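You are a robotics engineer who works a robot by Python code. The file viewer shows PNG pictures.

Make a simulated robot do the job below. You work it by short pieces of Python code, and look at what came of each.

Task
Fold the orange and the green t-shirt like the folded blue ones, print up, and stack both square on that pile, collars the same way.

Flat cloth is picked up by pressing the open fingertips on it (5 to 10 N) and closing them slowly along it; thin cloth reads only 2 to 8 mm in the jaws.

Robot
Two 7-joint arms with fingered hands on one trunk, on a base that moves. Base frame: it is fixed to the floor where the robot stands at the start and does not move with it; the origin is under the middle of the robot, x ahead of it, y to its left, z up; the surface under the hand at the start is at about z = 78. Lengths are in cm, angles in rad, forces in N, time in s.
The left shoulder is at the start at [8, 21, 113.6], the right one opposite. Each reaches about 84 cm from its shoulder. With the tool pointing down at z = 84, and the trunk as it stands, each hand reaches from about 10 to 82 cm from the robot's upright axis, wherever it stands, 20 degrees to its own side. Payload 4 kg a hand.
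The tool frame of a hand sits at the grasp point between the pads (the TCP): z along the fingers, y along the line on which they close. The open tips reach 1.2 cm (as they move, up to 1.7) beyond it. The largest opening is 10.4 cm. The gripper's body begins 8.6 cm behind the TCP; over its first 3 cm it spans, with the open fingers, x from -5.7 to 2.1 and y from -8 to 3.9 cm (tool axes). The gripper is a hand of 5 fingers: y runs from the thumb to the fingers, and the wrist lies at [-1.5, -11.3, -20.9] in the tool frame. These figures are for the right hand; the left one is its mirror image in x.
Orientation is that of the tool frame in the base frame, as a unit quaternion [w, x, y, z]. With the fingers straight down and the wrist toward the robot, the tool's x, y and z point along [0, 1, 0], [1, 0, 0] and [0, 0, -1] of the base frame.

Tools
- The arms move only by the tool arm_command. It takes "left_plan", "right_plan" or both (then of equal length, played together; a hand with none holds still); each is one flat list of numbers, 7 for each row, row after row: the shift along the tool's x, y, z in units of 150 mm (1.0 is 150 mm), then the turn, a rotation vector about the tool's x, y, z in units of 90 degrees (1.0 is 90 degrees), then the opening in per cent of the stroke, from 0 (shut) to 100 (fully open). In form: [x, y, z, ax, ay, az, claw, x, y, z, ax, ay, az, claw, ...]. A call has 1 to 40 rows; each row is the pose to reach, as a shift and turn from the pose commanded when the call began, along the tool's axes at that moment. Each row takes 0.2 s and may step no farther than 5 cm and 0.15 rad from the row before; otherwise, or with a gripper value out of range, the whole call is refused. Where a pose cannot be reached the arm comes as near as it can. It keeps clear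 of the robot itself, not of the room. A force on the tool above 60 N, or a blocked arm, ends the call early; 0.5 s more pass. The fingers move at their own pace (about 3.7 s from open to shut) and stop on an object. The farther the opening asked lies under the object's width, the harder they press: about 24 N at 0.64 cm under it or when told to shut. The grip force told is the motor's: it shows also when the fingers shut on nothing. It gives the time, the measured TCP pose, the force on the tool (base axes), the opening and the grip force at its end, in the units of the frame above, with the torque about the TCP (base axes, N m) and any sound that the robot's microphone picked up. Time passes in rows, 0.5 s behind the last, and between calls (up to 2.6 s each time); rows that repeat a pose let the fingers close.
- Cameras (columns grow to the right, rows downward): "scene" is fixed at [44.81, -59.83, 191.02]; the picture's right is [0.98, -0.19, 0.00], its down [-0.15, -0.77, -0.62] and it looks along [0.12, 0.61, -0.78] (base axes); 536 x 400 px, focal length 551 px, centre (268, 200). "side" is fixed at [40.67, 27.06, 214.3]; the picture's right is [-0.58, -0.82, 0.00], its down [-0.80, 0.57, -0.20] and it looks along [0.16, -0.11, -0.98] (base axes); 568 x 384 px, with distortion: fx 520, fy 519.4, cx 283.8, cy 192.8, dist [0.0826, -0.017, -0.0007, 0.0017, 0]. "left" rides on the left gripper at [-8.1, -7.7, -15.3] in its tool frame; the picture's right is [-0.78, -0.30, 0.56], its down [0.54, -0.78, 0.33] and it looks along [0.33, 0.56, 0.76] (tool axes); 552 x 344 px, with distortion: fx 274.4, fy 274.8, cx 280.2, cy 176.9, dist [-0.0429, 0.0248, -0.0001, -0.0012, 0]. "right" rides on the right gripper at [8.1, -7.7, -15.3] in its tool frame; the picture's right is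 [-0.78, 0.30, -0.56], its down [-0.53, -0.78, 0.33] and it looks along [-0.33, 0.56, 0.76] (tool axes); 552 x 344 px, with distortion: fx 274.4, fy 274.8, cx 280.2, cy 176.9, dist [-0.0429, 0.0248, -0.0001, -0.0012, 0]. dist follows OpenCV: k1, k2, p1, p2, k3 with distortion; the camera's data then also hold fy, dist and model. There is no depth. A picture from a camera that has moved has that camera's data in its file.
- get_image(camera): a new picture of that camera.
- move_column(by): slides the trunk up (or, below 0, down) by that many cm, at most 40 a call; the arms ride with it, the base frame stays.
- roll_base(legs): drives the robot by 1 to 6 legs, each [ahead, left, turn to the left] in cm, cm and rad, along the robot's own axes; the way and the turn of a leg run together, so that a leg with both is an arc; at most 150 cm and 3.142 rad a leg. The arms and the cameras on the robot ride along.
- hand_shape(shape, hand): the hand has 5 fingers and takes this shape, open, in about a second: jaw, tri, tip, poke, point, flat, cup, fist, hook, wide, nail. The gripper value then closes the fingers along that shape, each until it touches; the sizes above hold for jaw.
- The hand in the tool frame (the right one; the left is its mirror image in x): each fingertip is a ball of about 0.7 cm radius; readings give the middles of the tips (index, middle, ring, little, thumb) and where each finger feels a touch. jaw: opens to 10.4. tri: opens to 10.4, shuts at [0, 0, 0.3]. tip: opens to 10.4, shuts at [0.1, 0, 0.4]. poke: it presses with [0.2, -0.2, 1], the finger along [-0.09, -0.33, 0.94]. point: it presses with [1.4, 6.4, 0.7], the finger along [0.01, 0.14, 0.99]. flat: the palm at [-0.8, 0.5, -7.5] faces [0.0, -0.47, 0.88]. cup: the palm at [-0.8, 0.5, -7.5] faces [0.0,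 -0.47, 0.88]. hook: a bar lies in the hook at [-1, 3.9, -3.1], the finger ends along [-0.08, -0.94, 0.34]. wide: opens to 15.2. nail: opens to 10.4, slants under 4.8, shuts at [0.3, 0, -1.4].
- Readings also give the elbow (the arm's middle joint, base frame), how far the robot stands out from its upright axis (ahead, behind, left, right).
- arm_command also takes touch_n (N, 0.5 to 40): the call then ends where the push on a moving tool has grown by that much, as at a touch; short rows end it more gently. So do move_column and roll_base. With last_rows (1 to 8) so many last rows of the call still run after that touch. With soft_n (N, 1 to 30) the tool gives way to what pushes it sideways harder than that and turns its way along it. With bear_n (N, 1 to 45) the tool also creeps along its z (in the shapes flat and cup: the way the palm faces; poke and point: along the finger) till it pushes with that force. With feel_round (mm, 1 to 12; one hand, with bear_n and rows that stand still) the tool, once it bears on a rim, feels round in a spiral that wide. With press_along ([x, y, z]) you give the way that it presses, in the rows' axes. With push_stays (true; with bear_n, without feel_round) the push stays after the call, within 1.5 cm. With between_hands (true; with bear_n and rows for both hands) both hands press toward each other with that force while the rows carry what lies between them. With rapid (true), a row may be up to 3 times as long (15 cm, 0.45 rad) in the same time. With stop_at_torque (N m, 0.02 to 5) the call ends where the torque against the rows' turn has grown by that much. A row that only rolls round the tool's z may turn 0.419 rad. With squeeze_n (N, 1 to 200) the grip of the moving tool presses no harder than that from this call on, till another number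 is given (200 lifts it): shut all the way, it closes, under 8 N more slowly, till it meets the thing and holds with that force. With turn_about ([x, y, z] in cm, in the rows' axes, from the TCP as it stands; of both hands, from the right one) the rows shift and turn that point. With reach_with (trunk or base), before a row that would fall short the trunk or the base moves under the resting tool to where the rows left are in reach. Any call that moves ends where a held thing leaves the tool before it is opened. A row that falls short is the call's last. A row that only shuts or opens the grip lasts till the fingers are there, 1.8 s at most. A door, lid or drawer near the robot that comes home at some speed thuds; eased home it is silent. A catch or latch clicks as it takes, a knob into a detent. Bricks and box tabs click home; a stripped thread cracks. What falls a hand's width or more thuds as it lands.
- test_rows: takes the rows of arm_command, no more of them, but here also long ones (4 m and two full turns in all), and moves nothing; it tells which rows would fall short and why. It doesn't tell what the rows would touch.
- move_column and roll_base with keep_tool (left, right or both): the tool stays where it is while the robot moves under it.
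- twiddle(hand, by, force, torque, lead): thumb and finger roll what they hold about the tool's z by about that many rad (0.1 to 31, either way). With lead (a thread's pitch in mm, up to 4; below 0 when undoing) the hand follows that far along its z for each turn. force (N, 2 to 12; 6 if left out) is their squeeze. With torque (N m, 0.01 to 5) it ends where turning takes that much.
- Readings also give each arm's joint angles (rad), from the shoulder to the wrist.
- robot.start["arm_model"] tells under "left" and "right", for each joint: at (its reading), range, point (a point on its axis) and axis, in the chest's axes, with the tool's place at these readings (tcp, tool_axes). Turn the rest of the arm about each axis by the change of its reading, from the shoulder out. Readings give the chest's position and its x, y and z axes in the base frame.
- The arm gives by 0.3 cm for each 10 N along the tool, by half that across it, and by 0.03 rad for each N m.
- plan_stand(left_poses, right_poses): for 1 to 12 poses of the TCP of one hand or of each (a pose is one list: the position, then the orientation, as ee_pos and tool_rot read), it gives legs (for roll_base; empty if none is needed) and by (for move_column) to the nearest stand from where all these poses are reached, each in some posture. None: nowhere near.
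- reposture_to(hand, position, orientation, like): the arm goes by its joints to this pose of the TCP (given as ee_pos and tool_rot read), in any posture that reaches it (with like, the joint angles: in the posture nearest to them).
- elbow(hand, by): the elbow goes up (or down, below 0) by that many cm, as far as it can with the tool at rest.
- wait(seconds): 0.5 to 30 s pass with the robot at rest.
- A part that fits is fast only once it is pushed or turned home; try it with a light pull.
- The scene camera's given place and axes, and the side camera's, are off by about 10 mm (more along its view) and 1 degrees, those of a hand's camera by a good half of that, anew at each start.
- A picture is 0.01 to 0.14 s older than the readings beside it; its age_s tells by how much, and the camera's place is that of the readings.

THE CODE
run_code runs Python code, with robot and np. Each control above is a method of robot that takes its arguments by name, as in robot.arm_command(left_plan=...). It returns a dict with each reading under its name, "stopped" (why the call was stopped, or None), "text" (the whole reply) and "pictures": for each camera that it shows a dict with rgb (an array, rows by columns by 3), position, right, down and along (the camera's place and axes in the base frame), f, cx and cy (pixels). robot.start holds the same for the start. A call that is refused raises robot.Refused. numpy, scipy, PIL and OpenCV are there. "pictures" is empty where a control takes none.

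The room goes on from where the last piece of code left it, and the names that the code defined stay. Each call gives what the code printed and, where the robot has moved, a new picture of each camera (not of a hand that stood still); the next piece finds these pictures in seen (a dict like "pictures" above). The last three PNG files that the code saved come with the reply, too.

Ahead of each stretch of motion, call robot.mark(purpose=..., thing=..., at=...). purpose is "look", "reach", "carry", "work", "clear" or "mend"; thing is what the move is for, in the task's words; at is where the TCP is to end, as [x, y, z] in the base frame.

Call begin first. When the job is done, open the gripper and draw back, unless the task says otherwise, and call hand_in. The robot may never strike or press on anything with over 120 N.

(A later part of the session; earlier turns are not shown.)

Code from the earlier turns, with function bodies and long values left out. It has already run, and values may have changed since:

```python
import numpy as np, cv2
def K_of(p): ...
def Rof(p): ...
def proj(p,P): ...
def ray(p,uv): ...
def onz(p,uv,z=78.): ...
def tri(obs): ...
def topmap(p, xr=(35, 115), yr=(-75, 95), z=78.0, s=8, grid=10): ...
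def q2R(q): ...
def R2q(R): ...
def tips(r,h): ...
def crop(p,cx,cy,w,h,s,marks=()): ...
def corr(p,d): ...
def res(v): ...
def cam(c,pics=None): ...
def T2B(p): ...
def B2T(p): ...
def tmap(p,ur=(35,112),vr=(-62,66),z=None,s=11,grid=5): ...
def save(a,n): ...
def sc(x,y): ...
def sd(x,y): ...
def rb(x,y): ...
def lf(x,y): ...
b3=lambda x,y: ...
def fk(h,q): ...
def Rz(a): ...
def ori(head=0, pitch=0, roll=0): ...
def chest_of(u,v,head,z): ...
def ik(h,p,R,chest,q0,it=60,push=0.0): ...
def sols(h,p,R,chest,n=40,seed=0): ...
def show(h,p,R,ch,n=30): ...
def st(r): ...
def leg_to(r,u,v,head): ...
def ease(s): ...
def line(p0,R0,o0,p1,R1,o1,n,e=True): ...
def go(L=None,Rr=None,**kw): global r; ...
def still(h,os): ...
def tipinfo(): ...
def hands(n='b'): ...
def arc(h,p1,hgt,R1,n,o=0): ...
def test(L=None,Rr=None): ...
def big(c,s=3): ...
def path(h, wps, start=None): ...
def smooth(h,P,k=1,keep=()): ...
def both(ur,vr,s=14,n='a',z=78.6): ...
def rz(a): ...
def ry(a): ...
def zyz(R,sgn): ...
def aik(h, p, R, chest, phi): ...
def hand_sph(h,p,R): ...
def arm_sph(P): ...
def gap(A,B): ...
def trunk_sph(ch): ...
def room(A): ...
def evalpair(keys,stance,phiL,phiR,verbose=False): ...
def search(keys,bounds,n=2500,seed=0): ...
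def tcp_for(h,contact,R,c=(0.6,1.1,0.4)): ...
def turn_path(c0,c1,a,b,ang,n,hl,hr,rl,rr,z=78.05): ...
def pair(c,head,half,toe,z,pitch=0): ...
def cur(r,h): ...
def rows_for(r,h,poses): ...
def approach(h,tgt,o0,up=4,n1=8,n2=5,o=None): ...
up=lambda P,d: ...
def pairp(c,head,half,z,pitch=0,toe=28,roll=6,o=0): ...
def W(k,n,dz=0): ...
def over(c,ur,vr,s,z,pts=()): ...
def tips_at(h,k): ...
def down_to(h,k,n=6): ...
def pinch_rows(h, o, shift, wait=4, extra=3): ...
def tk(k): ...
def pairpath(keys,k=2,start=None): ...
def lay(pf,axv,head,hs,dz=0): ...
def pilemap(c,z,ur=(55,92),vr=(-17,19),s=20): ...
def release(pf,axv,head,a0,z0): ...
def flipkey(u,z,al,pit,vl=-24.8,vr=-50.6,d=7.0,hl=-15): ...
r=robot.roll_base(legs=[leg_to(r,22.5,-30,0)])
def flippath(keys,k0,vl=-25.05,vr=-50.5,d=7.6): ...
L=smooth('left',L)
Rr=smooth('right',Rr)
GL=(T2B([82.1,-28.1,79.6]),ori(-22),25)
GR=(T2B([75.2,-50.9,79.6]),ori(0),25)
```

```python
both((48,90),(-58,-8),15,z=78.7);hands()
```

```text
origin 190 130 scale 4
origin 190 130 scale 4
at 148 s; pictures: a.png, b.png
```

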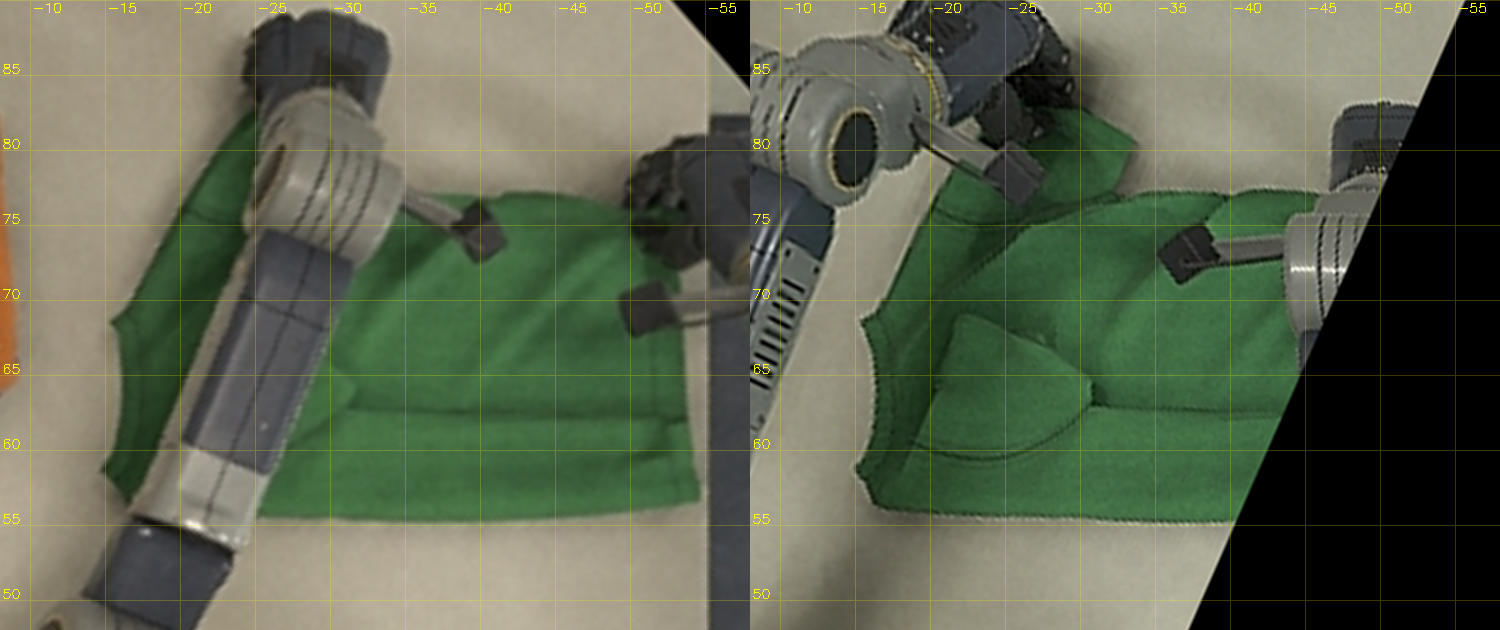

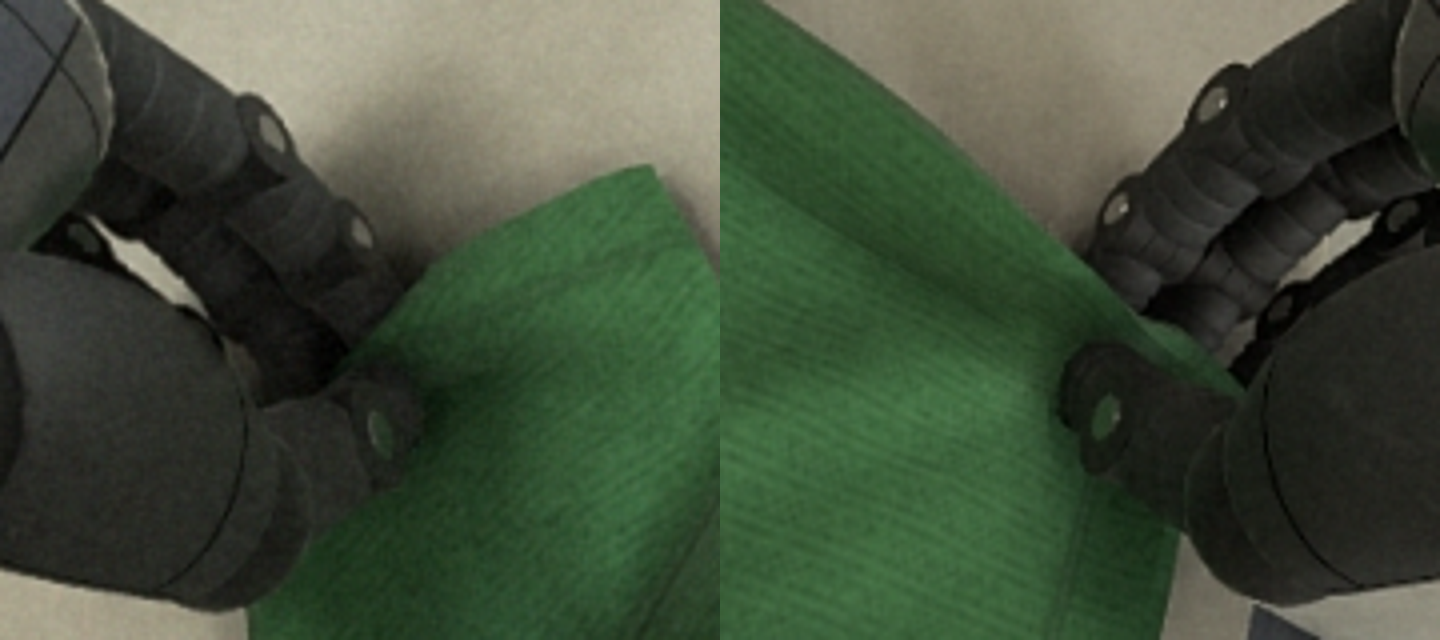

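```python
L=arc('left',[62.3,-26.6,82.0],7.5,ori(-12,22),17);Rr=arc('right',[69.0,-50.9,81.2],2.8,ori(0,22),17)
if test(L,Rr):
    robot.mark(purpose='work',thing='green t-shirt',at=list(L[-1][0]))
    go(L,Rr);st(r)
```

```text
every row is in reach
stopped: None t 152.0
left [ 62.17 -26.48  82.11] head/pitch/roll [-12.3  21.1   0.2] open 0.84 grip 9.0 F [ 1.1 -1.   0.7] elbow [19. -5. 96.] q [-0.23 -0.35 -0.35  1.88 -0.63 -0.63  0.61]
right [ 68.97 -50.88  81.17] head/pitch/roll [-0.1 21.7 -0. ] open 0.6 grip 8.8 F [-0.7 -0.7  1.9] elbow [ 21. -49.  95.] q [ 0.15 -0.28 -0.06  1.82  0.14 -0.53 -0.18]
base [ 22.8  -29.75] -0.0 chest z 123.57
at 152 s; pictures: scene, right, left, side
```

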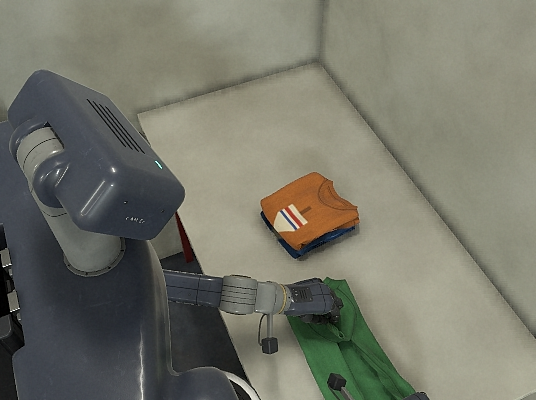

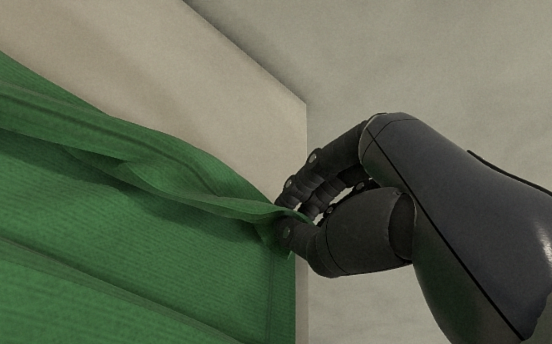

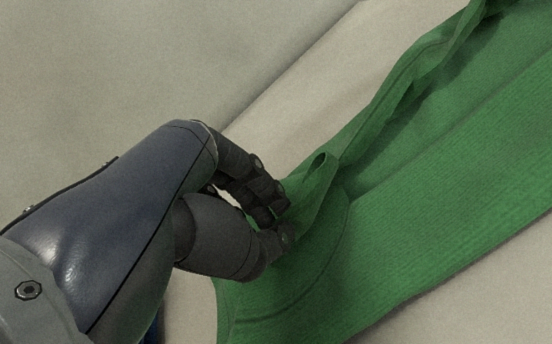

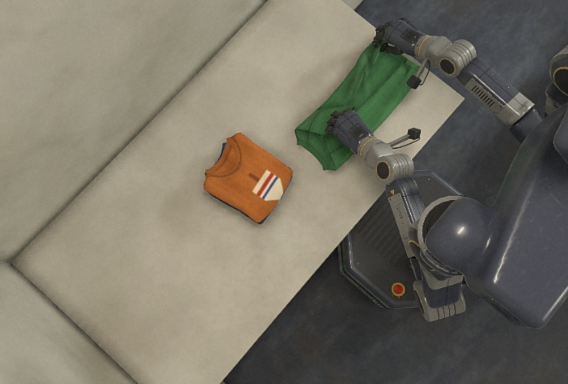

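```python
both((48,82),(-58,-8),15,z=78.9)
save(np.hstack([tmap(cam('left'),ur=(48,82),vr=(-58,-8),s=15,z=79),tmap(cam('right'),ur=(48,82),vr=(-58,-8),s=15,z=79)]),'c')
```

```text
at 152 s; pictures: a.png, c.png
```

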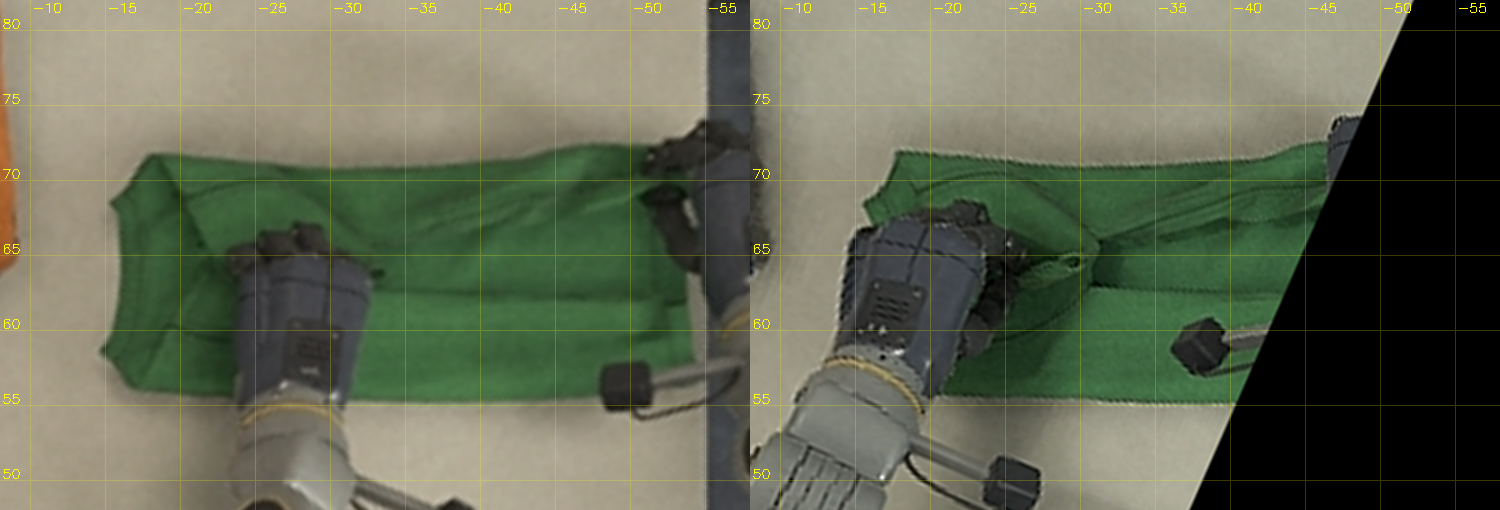

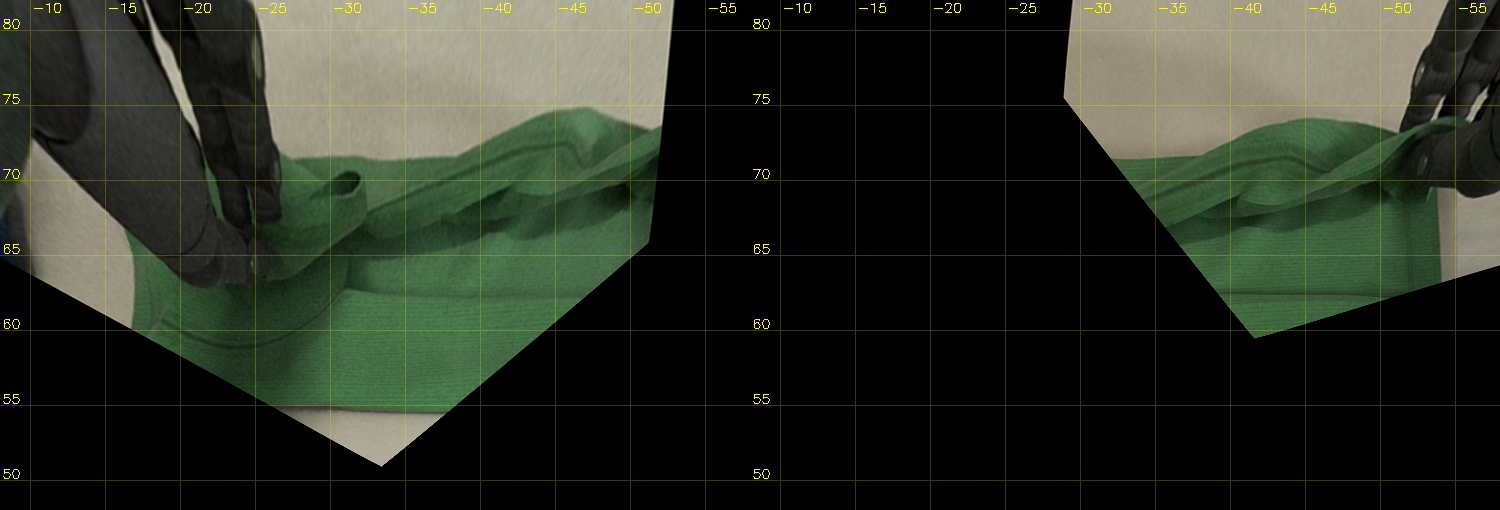

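```python
L=path('left',[([62.2,-26.5,82.0],ori(-12,20),0,3)]);Rr=path('right',[([67.6,-50.9,81.0],ori(0,20),0,3)])
L+=path('left',[([60.6,-26.3,82.1],ori(-10,-3),30,6),([56.8,-26,82.1],ori(-8,-5),30,5),([56.5,-23,88],ori(-10,-5),20,5)],start=(L[-1][0],L[-1][1],8))
Rr+=path('right',[([66,-50.6,80.9],ori(0,-3),30,6),([62.0,-50.3,80.6],ori(0,-5),30,5),([60.5,-48,88],ori(-8,-5),20,5)],start=(Rr[-1][0],Rr[-1][1],8))
L=smooth('left',L);Rr=smooth('right',Rr)
if test(L,Rr): go(L,Rr);st(r)
```

```text
every row is in reach
stopped: None t 156.4
left [ 56.47 -23.    87.99] head/pitch/roll [-9.7 -5.1  0.1] open 2.16 grip 0.1 F [ 1.  -0.6 -1.4] elbow [25. -7. 94.] q [-0.21 -0.12 -0.35  2.18 -0.24 -1.53  0.32]
right [ 60.47 -48.07  87.97] head/pitch/roll [-7.9 -4.8  0.1] open 2.16 grip 0.1 F [-0.4 -0.7 -0.3] elbow [ 25. -51.  94.] q [ 0.09 -0.12 -0.2   2.17 -0.15 -1.51  0.21]
base [ 22.8  -29.75] -0.0 chest z 123.57
at 156 s; pictures: scene, right, left, side
```

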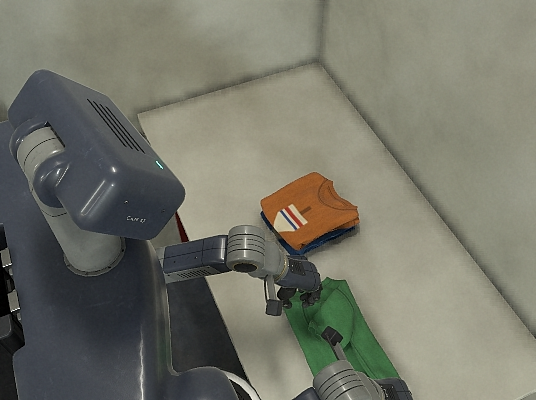

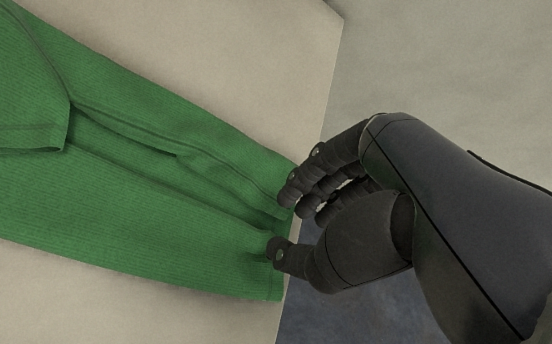

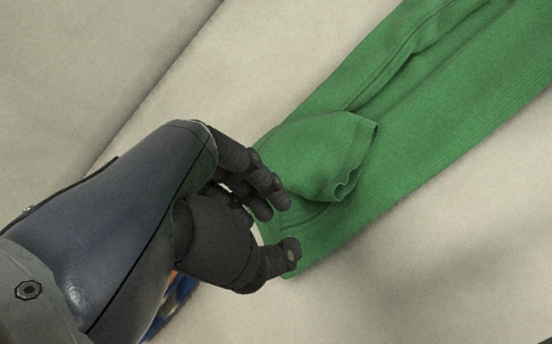

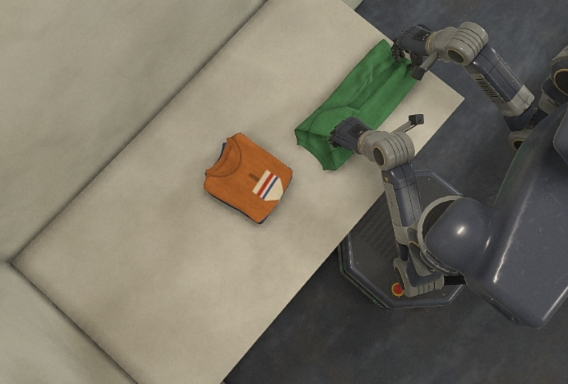

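```python
both((48,82),(-58,-8),15,z=78.9)
save(np.hstack([tmap(cam('left'),ur=(48,82),vr=(-58,-8),s=15,z=79),tmap(cam('right'),ur=(48,82),vr=(-58,-8),s=15,z=79)]),'c')
save(np.hstack([big('left',1.5),big('right',1.5)]),'b')
```

```text
at 156 s; pictures: a.png, c.png, b.png
```

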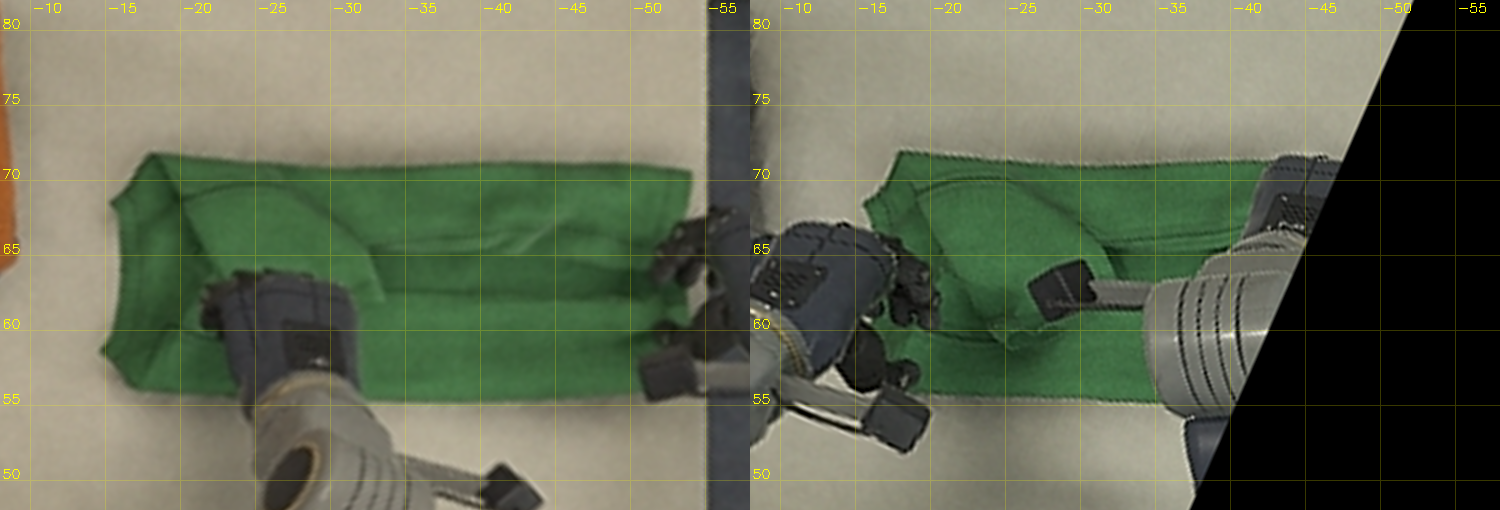

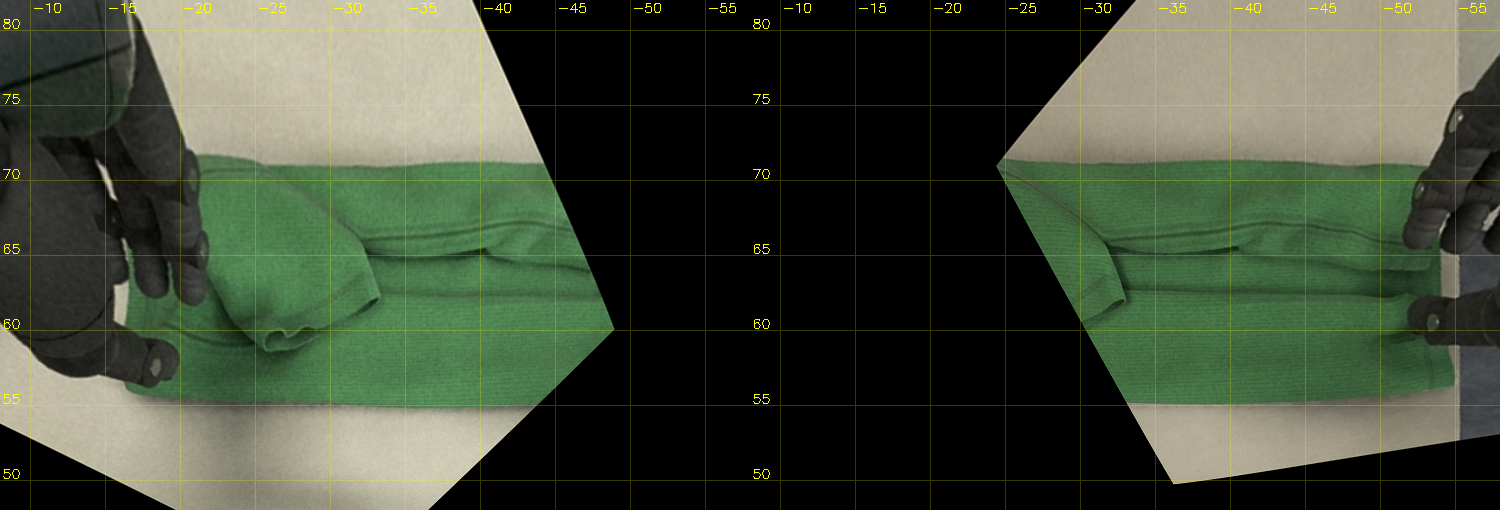

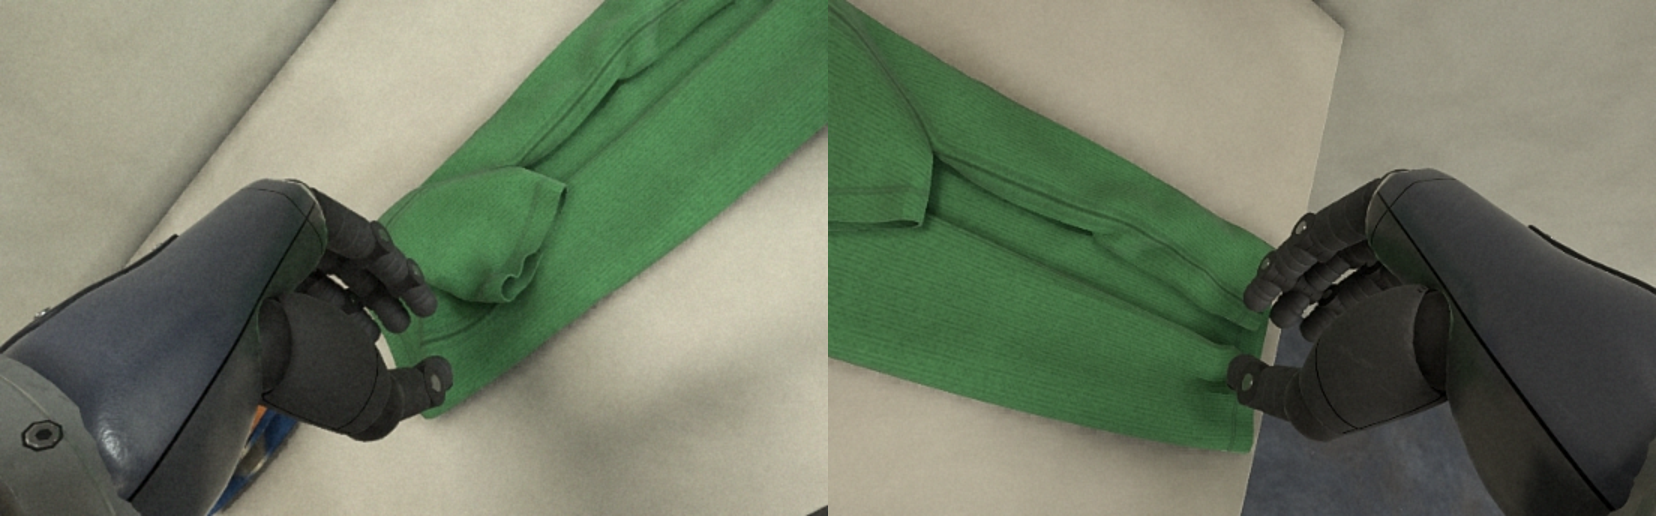

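```python
def turn_path(c0,c1,a,b,ang,n,hl,hr,rl,rr,z=77.87,stretch=0.,pu=.7,pv=2):
    L=[];Rr=[];corners=[]
    for i in range(n+1):
        s=i/n;s=.4*s+.6*ease(s);Q=Rz(ang*s)[:2,:2];c=np.array([c0[0]+(c1[0]-c0[0])*s**pu,c0[1]+(c1[1]-c0[1])*s**pv])
        Rl=ori(hl[0]+(hl[1]-hl[0])*s,-10,rl[0]+(rl[1]-rl[0])*s);Rq=ori(hr[0]+(hr[1]-hr[0])*s,-10,rr[0]+(rr[1]-rr[0])*s)
        e=np.array([0,stretch*min(1,2*s)/2])
        L.append((tcp_for('left',[*(c+Q@(a+e)),z],Rl),Rl,8));Rr.append((tcp_for('right',[*(c+Q@(b-e)),z],Rq),Rq,8))
        corners.append([c+Q@np.array(k) for k in[(-7,-19.7),(7.3,-19.7),(8.3,16.5),(5,19.3),(-5,19.6),(-7.4,17.7)]])
    return L,Rr,np.array(corners)
for c1,hl,hr in[((70.5,-25),(-60,15),(-20,60)),((70.5,-25),(-60,5),(-25,55)),((70.5,-28),(-60,10),(-20,60))]:
    TL,TR,cor=turn_path((63.4,-34.5),c1,np.array([0.1,14.9]),np.array([0.2,-5.5]),99.3,30,hl,hr,(12,10),(-12,-12),stretch=.5,pu=1,pv=1.3)
    keys=[(tk(TL[i]),tk(TR[i])) for i in range(0,31,10)]
    for pl,pr in[(0,5),(5,30)]: print(c1,hl,hr,pl,pr,evalpair(keys,(22.8,-29.75,0,123.6),pl,pr,pr==5))
    if c1[1]==-25 and hl[1]==15: print(cor[::3].round(1).reshape(-1,12))
```

```text
mL0.67 mR0.37 arms10.9 hands3.5 room37.4 table5.4 trunk4.1 [-0.17  0.   -0.    1.78  0.25 -1.34 -0.96] [29. -8. 94.] [-0.03  0.13 -0.57  1.67 -0.42 -1.63  0.82] [ 33. -52.  94.]
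mL0.61 mR0.58 arms10.2 hands3.8 room43.2 table5.6 trunk4.0 [-0.34 -0.22  0.    1.95 -0.   -1.24 -0.41] [23. -6. 95.] [-0.17  0.2  -0.37  1.58 -0.3  -1.43  0.4 ] [ 35. -51.  94.]
mL0.54 mR0.78 arms2.6 hands4.0 room37.6 table6.4 trunk5.9 [-0.8  -0.2  -0.    1.94 -0.41 -1.47  0.59] [25. -3. 95.] [-0.32  0.4  -0.19  1.32 -0.04 -1.23 -0.2 ] [ 40. -48.  95.]
mL0.30 mR0.86 arms-2.8 hands3.9 room33.5 table5.3 trunk4.6 [-0.92  0.04 -0.    1.74 -0.5  -1.71  1.02] [30. -8. 94.] [-0.4   0.58 -0.14  1.08  0.16 -1.15 -0.62] [ 44. -45.  97.]
(70.5, -25) (-60, 15) (-20, 60) 0 5 -2.822366668258535
(70.5, -25) (-60, 15) (-20, 60) 5 30 0.4670298655871834
[[ 56.4 -54.2  70.7 -54.2  71.7 -18.   68.4 -15.2  58.4 -14.9  56.  -16.8]
 [ 58.8 -54.6  73.  -53.2  70.4 -17.   66.9 -14.6  56.9 -15.3  54.7 -17.4]
 [ 62.4 -54.6  76.3 -51.1  68.4 -15.7  64.5 -13.8  54.8 -16.   52.9 -18.4]
 [ 67.1 -53.8  80.1 -47.8  65.8 -14.5  61.6 -13.3  52.4 -17.2  51.  -20. ]
 [ 72.3 -51.8  83.7 -43.3  62.8 -13.7  58.5 -13.4  50.3 -19.2  49.5 -22.2]
 [ 77.4 -48.7  86.7 -37.8  59.7 -13.6  55.5 -14.3  48.8 -21.8  48.7 -24.8]
 [ 82.1 -44.6  88.7 -31.9  57.1 -14.3  53.1 -15.9  48.2 -24.7  48.7 -27.7]
 [ 85.8 -40.   89.7 -26.2  55.  -15.6  51.5 -18.   48.5 -27.5  49.7 -30.4]
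 [ 88.5 -35.4  89.7 -21.1  53.7 -17.1  50.7 -20.1  49.5 -30.   51.2 -32.6]
 [ 90.2 -31.4  89.3 -17.2  53.1 -18.5  50.5 -21.9  50.9 -31.9  52.9 -34.2]
 [ 91.1 -28.7  88.8 -14.6  52.9 -19.5  50.6 -23.2  52.  -33.1  54.2 -35.2]]
mL0.67 mR0.33 arms11.4 hands3.3 room37.4 table5.4 trunk4.1 [-0.17  0.   -0.    1.78  0.25 -1.34 -0.96] [29. -8. 94.] [-0.12  0.15 -0.49  1.64 -0.43 -1.68  0.9 ] [ 33. -51.  94.]
mL0.61 mR0.54 arms10.4 hands3.7 room43.1 table5.7 trunk3.9 [-0.32 -0.21  0.    1.95  0.03 -1.24 -0.48] [23. -6. 95.] [-0.22  0.22 -0.34  1.56 -0.33 -1.46  0.49] [ 35. -50.  94.]
mL0.60 mR0.77 arms3.6 hands3.9 room37.8 table6.6 trunk6.0 [-0.77 -0.23  0.    1.96 -0.37 -1.4   0.45] [24. -3. 95.] [-0.34  0.41 -0.19  1.32 -0.09 -1.24 -0.09] [ 40. -48.  95.]
mL0.39 mR0.86 arms-2.8 hands3.9 room34.0 table5.4 trunk4.9 [-0.9  -0.01  0.    1.79 -0.47 -1.62  0.86] [29. -7. 94.] [-0.42  0.57 -0.15  1.09  0.11 -1.15 -0.5 ] [ 44. -45.  97.]
(70.5, -25) (-60, 5) (-25, 55) 0 5 -2.8049841442620456
(70.5, -25) (-60, 5) (-25, 55) 5 30 1.814755813361253
mL0.67 mR0.37 arms10.9 hands3.5 room37.4 table5.4 trunk4.1 [-0.17  0.   -0.    1.78  0.25 -1.34 -0.96] [29. -8. 94.] [-0.03  0.13 -0.57  1.67 -0.42 -1.63  0.82] [ 33. -52.  94.]
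mL0.62 mR0.59 arms10.4 hands3.8 room43.1 table5.6 trunk4.1 [-0.36 -0.21 -0.    1.95  0.   -1.24 -0.42] [23. -6. 95.] [-0.14  0.2  -0.38  1.59 -0.3  -1.42  0.38] [ 35. -51.  94.]
mL0.54 mR0.78 arms2.5 hands4.0 room37.7 table6.1 trunk5.9 [-0.85 -0.16 -0.    1.91 -0.41 -1.47  0.57] [26. -4. 94.] [-0.27  0.38 -0.21  1.36 -0.02 -1.23 -0.25] [ 40. -49.  95.]
mL0.31 mR0.83 arms-3.6 hands3.8 room33.7 table5.3 trunk4.2 [-0.97  0.1  -0.    1.68 -0.49 -1.69  0.99] [ 31. -10.  94.] [-0.33  0.53 -0.15  1.15  0.19 -1.18 -0.68] [ 43. -47.  97.]
(70.5, -28) (-60, 10) (-20, 60) 0 5 -3.6444094503552233
(70.5, -28) (-60, 10) (-20, 60) 5 30 0.4515885445366843
at 156 s; pictures: none, as the robot has not moved
```

```python
for c1,ang,hl,hr in[((70,-30),75,(-60,8),(-20,50)),((70,-30),70,(-62,3),(-20,48)),((70,-33),70,(-62,3),(-20,48))]:
    TL,TR,cor=turn_path((63.4,-34.5),c1,np.array([0.1,14.9]),np.array([0.1,-8]),ang,24,hl,hr,(12,10),(-12,-12),stretch=.5,pu=1,pv=1.3)
    keys=[(tk(TL[i]),tk(TR[i])) for i in range(0,25,8)]
    for pl,pr in[(0,5),(5,20)]: print(c1,ang,hl,hr,pl,pr,evalpair(keys,(22.8,-29.75,0,123.6),pl,pr,pr==5))
    hd=ang-90;axv=Rz(hd)[:2,0];c=np.array(c1)
    keys=[tuple(map(tk,pairp(c+a*axv,hd,5.4,z,p))) for a,z,p in[(18,79.3,-2),(2,94,4),(-14,82,8),(-19,81.5,-4),(-2,79.4,-4)]]
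    print('  fold',evalpair(keys,(22.8,-29.75,0,123.6),5,10,ang==70 and c1[1]==-30))
```

```text
mL0.67 mR0.41 arms12.9 hands5.9 room37.4 table5.4 trunk4.1 [-0.17  0.   -0.    1.78  0.25 -1.34 -0.96] [29. -8. 94.] [ 0.28  0.1  -0.81  1.71 -0.41 -1.6   0.75] [ 32. -53.  94.]
mL0.65 mR0.59 arms12.2 hands6.0 room41.6 table5.5 trunk3.9 [-0.31 -0.16 -0.    1.91  0.03 -1.25 -0.47] [24. -7. 94.] [-0.    0.17 -0.44  1.62 -0.29 -1.42  0.35] [ 34. -52.  94.]
mL0.61 mR0.77 arms6.6 hands6.1 room37.5 table6.3 trunk5.5 [-0.69 -0.19  0.    1.93 -0.35 -1.4   0.41] [25. -4. 94.] [-0.17  0.35 -0.22  1.39 -0.04 -1.24 -0.21] [ 39. -50.  95.]
mL0.37 mR0.83 arms0.6 hands6.1 room33.0 table5.5 trunk5.1 [-0.88 -0.03  0.    1.81 -0.48 -1.63  0.88] [29. -6. 94.] [-0.23  0.51 -0.16  1.18  0.15 -1.18 -0.59] [ 43. -48.  96.]
(70, -30) 75 (-60, 8) (-20, 50) 0 5 0.6349003175406418
(70, -30) 75 (-60, 8) (-20, 50) 5 20 3.427241570382738
  fold 3.4488930254292534
mL0.66 mR0.41 arms13.0 hands5.9 room37.3 table5.4 trunk4.1 [-0.16  0.01 -0.    1.77  0.27 -1.35 -1.01] [29. -8. 94.] [ 0.28  0.1  -0.81  1.71 -0.41 -1.6   0.75] [ 32. -53.  94.]
mL0.66 mR0.59 arms12.7 hands6.1 room41.1 table5.5 trunk3.8 [-0.29 -0.14  0.    1.9   0.07 -1.26 -0.56] [25. -7. 94.] [ 0.01  0.16 -0.45  1.63 -0.29 -1.42  0.37] [ 34. -52.  94.]
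mL0.62 mR0.76 arms8.0 hands6.3 room37.8 table6.4 trunk5.2 [-0.63 -0.2  -0.    1.94 -0.3  -1.35  0.28] [24. -4. 95.] [-0.16  0.34 -0.23  1.41 -0.05 -1.25 -0.19] [ 39. -50.  95.]
mL0.44 mR0.82 arms2.3 hands6.3 room33.4 table5.7 trunk5.3 [-0.82 -0.08 -0.    1.85 -0.45 -1.56  0.76] [28. -6. 94.] [-0.22  0.49 -0.16  1.2   0.14 -1.18 -0.56] [ 43. -48.  96.]
(70, -30) 70 (-62, 3) (-20, 48) 0 5 2.342231321553707
(70, -30) 70 (-62, 3) (-20, 48) 5 20 4.694465911323265
  fold -9
mL0.66 mR0.41 arms13.0 hands5.9 room37.3 table5.4 trunk4.1 [-0.16  0.01 -0.    1.77  0.27 -1.35 -1.01] [29. -8. 94.] [ 0.28  0.1  -0.81  1.71 -0.41 -1.6   0.75] [ 32. -53.  94.]
mL0.67 mR0.59 arms12.6 hands6.1 room41.1 table5.5 trunk3.9 [-0.31 -0.14  0.    1.9   0.06 -1.26 -0.53] [25. -7. 94.] [ 0.05  0.16 -0.47  1.63 -0.29 -1.41  0.35] [ 33. -52.  94.]
mL0.63 mR0.76 arms7.2 hands6.3 room37.9 table6.1 trunk5.3 [-0.69 -0.16 -0.    1.91 -0.33 -1.38  0.34] [25. -4. 94.] [-0.1   0.32 -0.24  1.43 -0.02 -1.25 -0.24] [ 38. -50.  95.]
mL0.40 mR0.81 arms1.2 hands6.3 room33.5 table5.4 trunk4.9 [-0.9  -0.    0.    1.78 -0.47 -1.6   0.82] [29. -7. 94.] [-0.14  0.46 -0.17  1.24  0.17 -1.2  -0.63] [ 42. -49.  96.]
(70, -33) 70 (-62, 3) (-20, 48) 0 5 1.1558500594467
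(70, -33) 70 (-62, 3) (-20, 48) 5 20 4.094886494934998
  fold -9
at 156 s; pictures: none, as the robot has not moved
```

```python
TL,TR,cor=turn_path((63.4,-34.5),(68,-30),np.array([0.1,14.9]),np.array([0.2,-7]),73,24,(-62,4),(-20,49),(12,10),(-12,-12),stretch=.5,pu=1,pv=1.3)
L=approach('left',TL[0],20);Rr=approach('right',TR[0],20)
if test(L+TL[1::2],Rr+TR[1::2]):
    robot.mark(purpose='reach',thing='green t-shirt',at=list(TL[0][0]))
    go(L,Rr);st(r);tipinfo()
    if min(r['left_wrist_force'][2],r['right_wrist_force'][2])>2 and max(r['left_wrist_force'][2],r['right_wrist_force'][2])<14:
        robot.mark(purpose='work',thing='green t-shirt',at=list(TL[-1][0]))
        go(TL[1:],TR[1:]);st(r)
```

```text
every row is in reach
stopped: None t 159.4
left [ 63.53 -18.57  79.46] head/pitch/roll [-62.2  -9.5  12.1] open 1.03 grip 0.0 F [-0.1 -1.2  2.6] elbow [29. -8. 94.] q [-0.05  0.   -0.11  1.78  0.28 -1.35 -1.02]
right [ 62.54 -41.64  79.52] head/pitch/roll [-19.9  -9.9 -11.7] open 0.84 grip 0.0 F [-0.4  0.6  7.4] elbow [ 32. -51.  94.] q [-0.13  0.09 -0.41  1.71 -0.44 -1.6   0.75]
base [ 22.8  -29.75] -0.0 chest z 123.59
left tips [[-0.56, 0.91, 0.39], [1.09, 1.11, 0.4], [2.7, 1.18, 0.05], [4.26, 1.42, -1.2], [0.0, -1.16, 0.33]] {'left_touch': [[-0.97, 0.96, 1.08], None, None, None, None]}
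right tips [[0.64, 0.85, 0.39], [-1.1, 1.14, 0.3], [-2.71, 1.23, 0.02], [-4.24, 1.41, -1.3], [-0.02, -1.25, 0.28]] {}
stopped: None t 164.7
left [ 52.65 -24.87  79.51] head/pitch/roll [ 4.  -9.5 10.2] open 0.98 grip 0.0 F [0.2 1.9 9.9] elbow [25. -7. 94.] q [-0.15 -0.14 -0.69  1.88 -0.56 -1.56  0.76]
right [ 74.68 -32.98  79.61] head/pitch/roll [ 48.7 -10.3 -12.2] open 0.94 grip 0.0 F [-2.1 -4.1  4.9] elbow [ 42. -51.  96.] q [-0.04  0.44 -0.47  1.32  0.19 -1.22 -0.43]
base [ 22.8  -29.75] -0.0 chest z 123.55
at 165 s; pictures: scene, right, left, side
```

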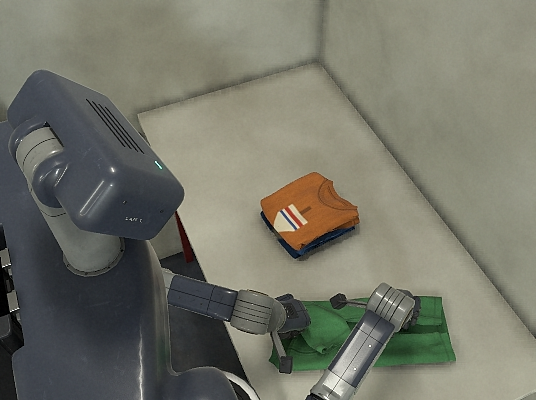

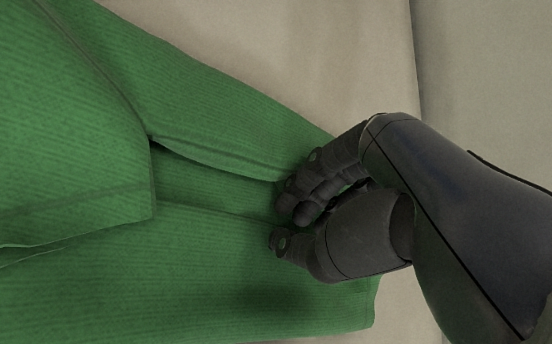

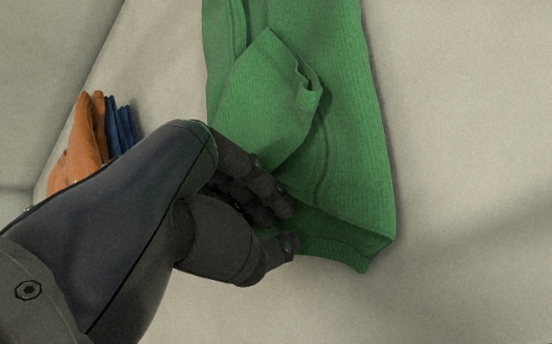

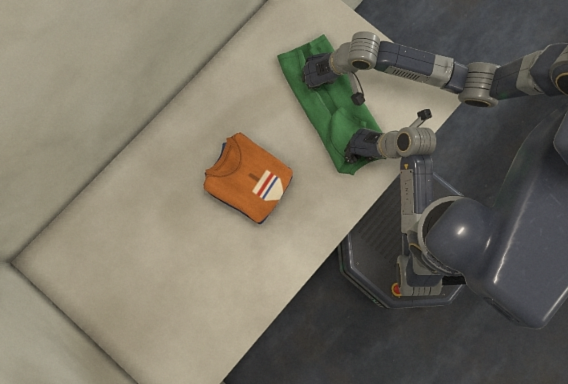

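```python
both((44,94),(-52,-7),16)
save(cv2.resize(crop(seen['left'],100,140,120,120,7),(840,840)),'b')
```

```text
origin 40 80 scale 7
at 165 s; pictures: a.png, b.png
```

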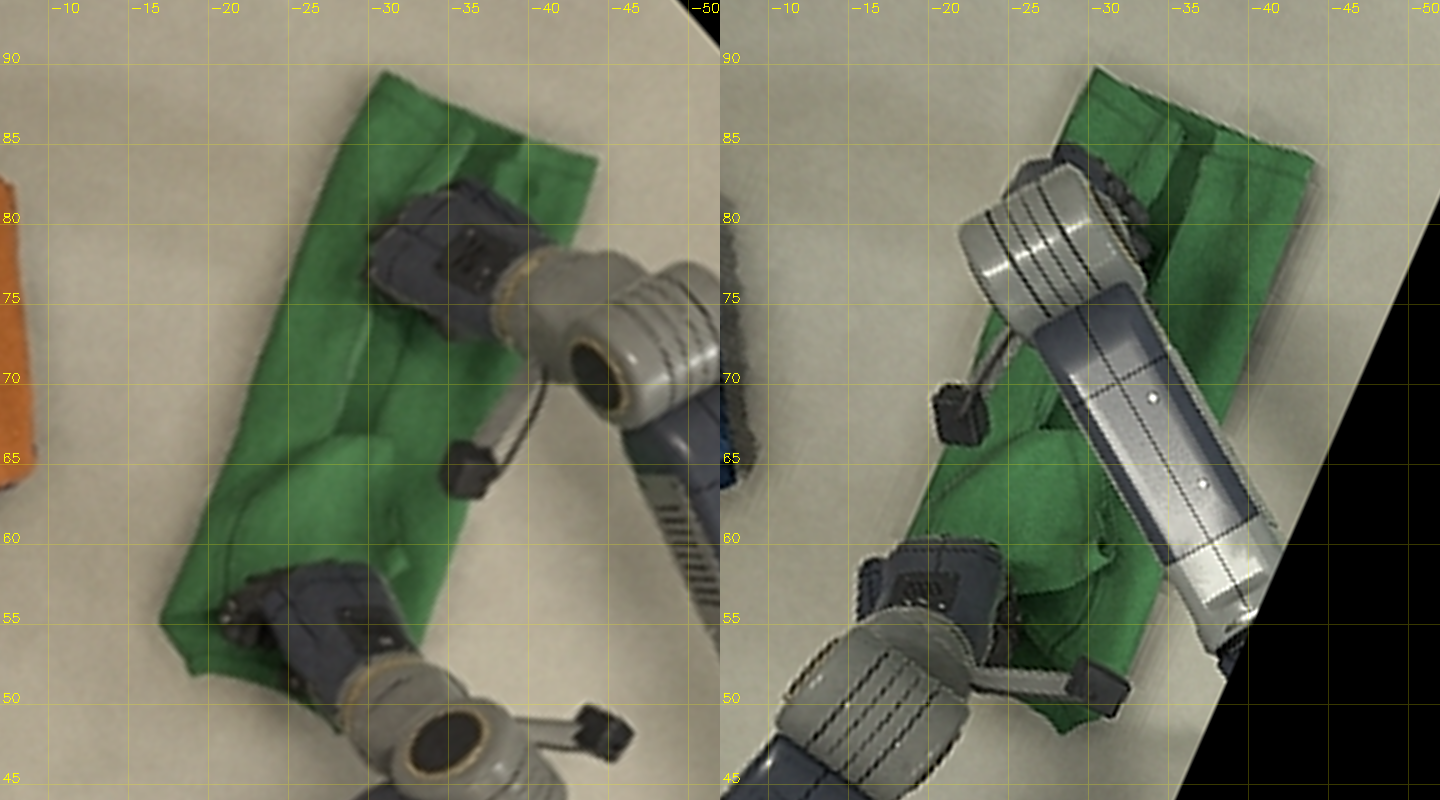

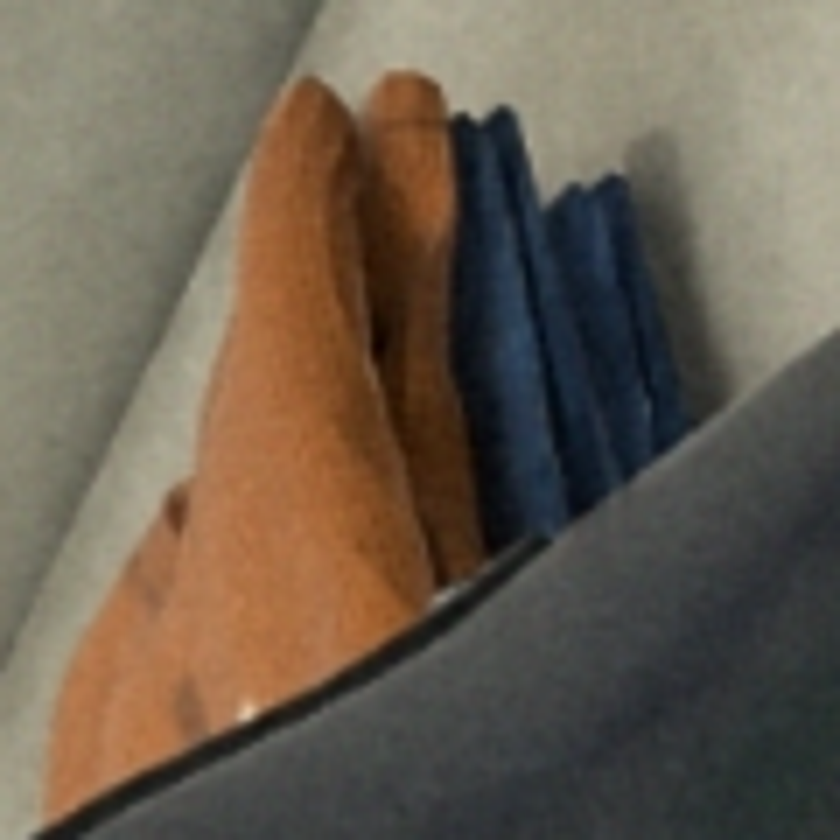

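```python
HD=-21.3;ax=Rz(HD)[:2,0];hem=np.array([86.7,-37.6])
GL,GR=pairp(hem-1.4*ax,HD,4.95,79.6,-2,o=31)
pl,Rl=cur(r,'left');pr,Rq=cur(r,'right')
L=smooth('left',path('left',[(B2T(pl)+[0,0.5,5],Rl,8,3),([66,-23,88],ori(-22,-5,3),20,6),W(GL,8,5.5)]),2)
Rr=smooth('right',path('right',[(B2T(pr)+[0,0,5],Rq,8,3),([79,-41,86],ori(22,-5,0),20,6),W(GR,8,5.5)]),2)
print([round(float(gap(hand_sph('left',*a[:2]),hand_sph('right',*b[:2]))),1) for a,b in zip(L,Rr)])
if test(L+[GL],Rr+[GR]):
    robot.mark(purpose='reach',thing='green t-shirt',at=list(GL[0]))
    go(L,Rr);st(r)
```

```text
[5.5, 5.5, 5.4, 5.4, 5.5, 5.9, 6.5, 7.3, 7.7, 7.4, 6.1, 4.5, 2.9, 1.6, 0.5, 0.0, 0.3]
every row is in reach
stopped: None t 168.8
left [ 87.13 -32.7   84.84] head/pitch/roll [-49.4  -2.   -7.3] open 3.31 grip 0.2 F [-0.7 -1.2  0. ] elbow [ 55. -12. 106.] q [-0.16  1.   -0.33  0.53  0.73 -1.06 -0.63]
right [ 83.59 -41.64  85.07] head/pitch/roll [ 7.1 -1.8  6.8] open 3.14 grip 0.1 F [-1.1  0.9 -1.2] elbow [ 45. -52.  97.] q [ 0.04  0.56 -0.21  1.26  0.19 -1.19  0.08]
base [ 22.8  -29.75] -0.0 chest z 123.55
at 169 s; pictures: scene, right, left, side
```

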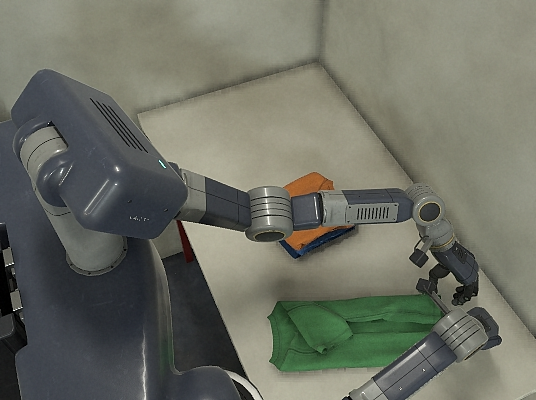

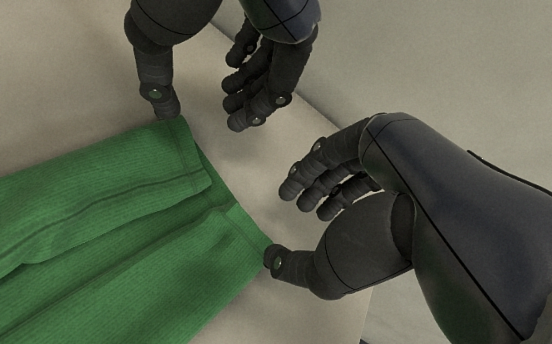

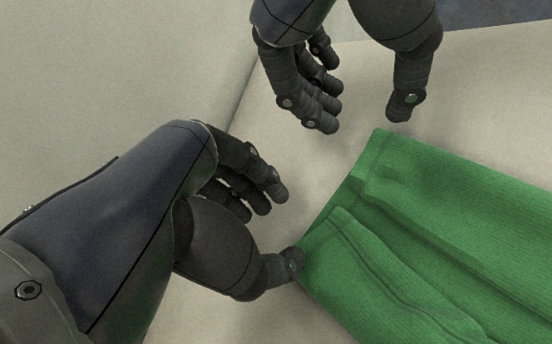

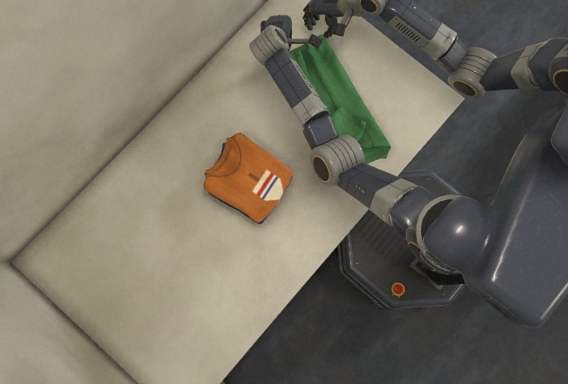

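```python
both((44,94),(-52,-7),16)
pts=list(tips_at('left',GL))+list(tips_at('right',GR))
save(np.hstack([over('left',(72,94),(-50,-24),28,78.7,pts),over('right',(72,94),(-50,-24),28,78.7,pts)]),'c')
```

```text
at 169 s; pictures: a.png, c.png
```

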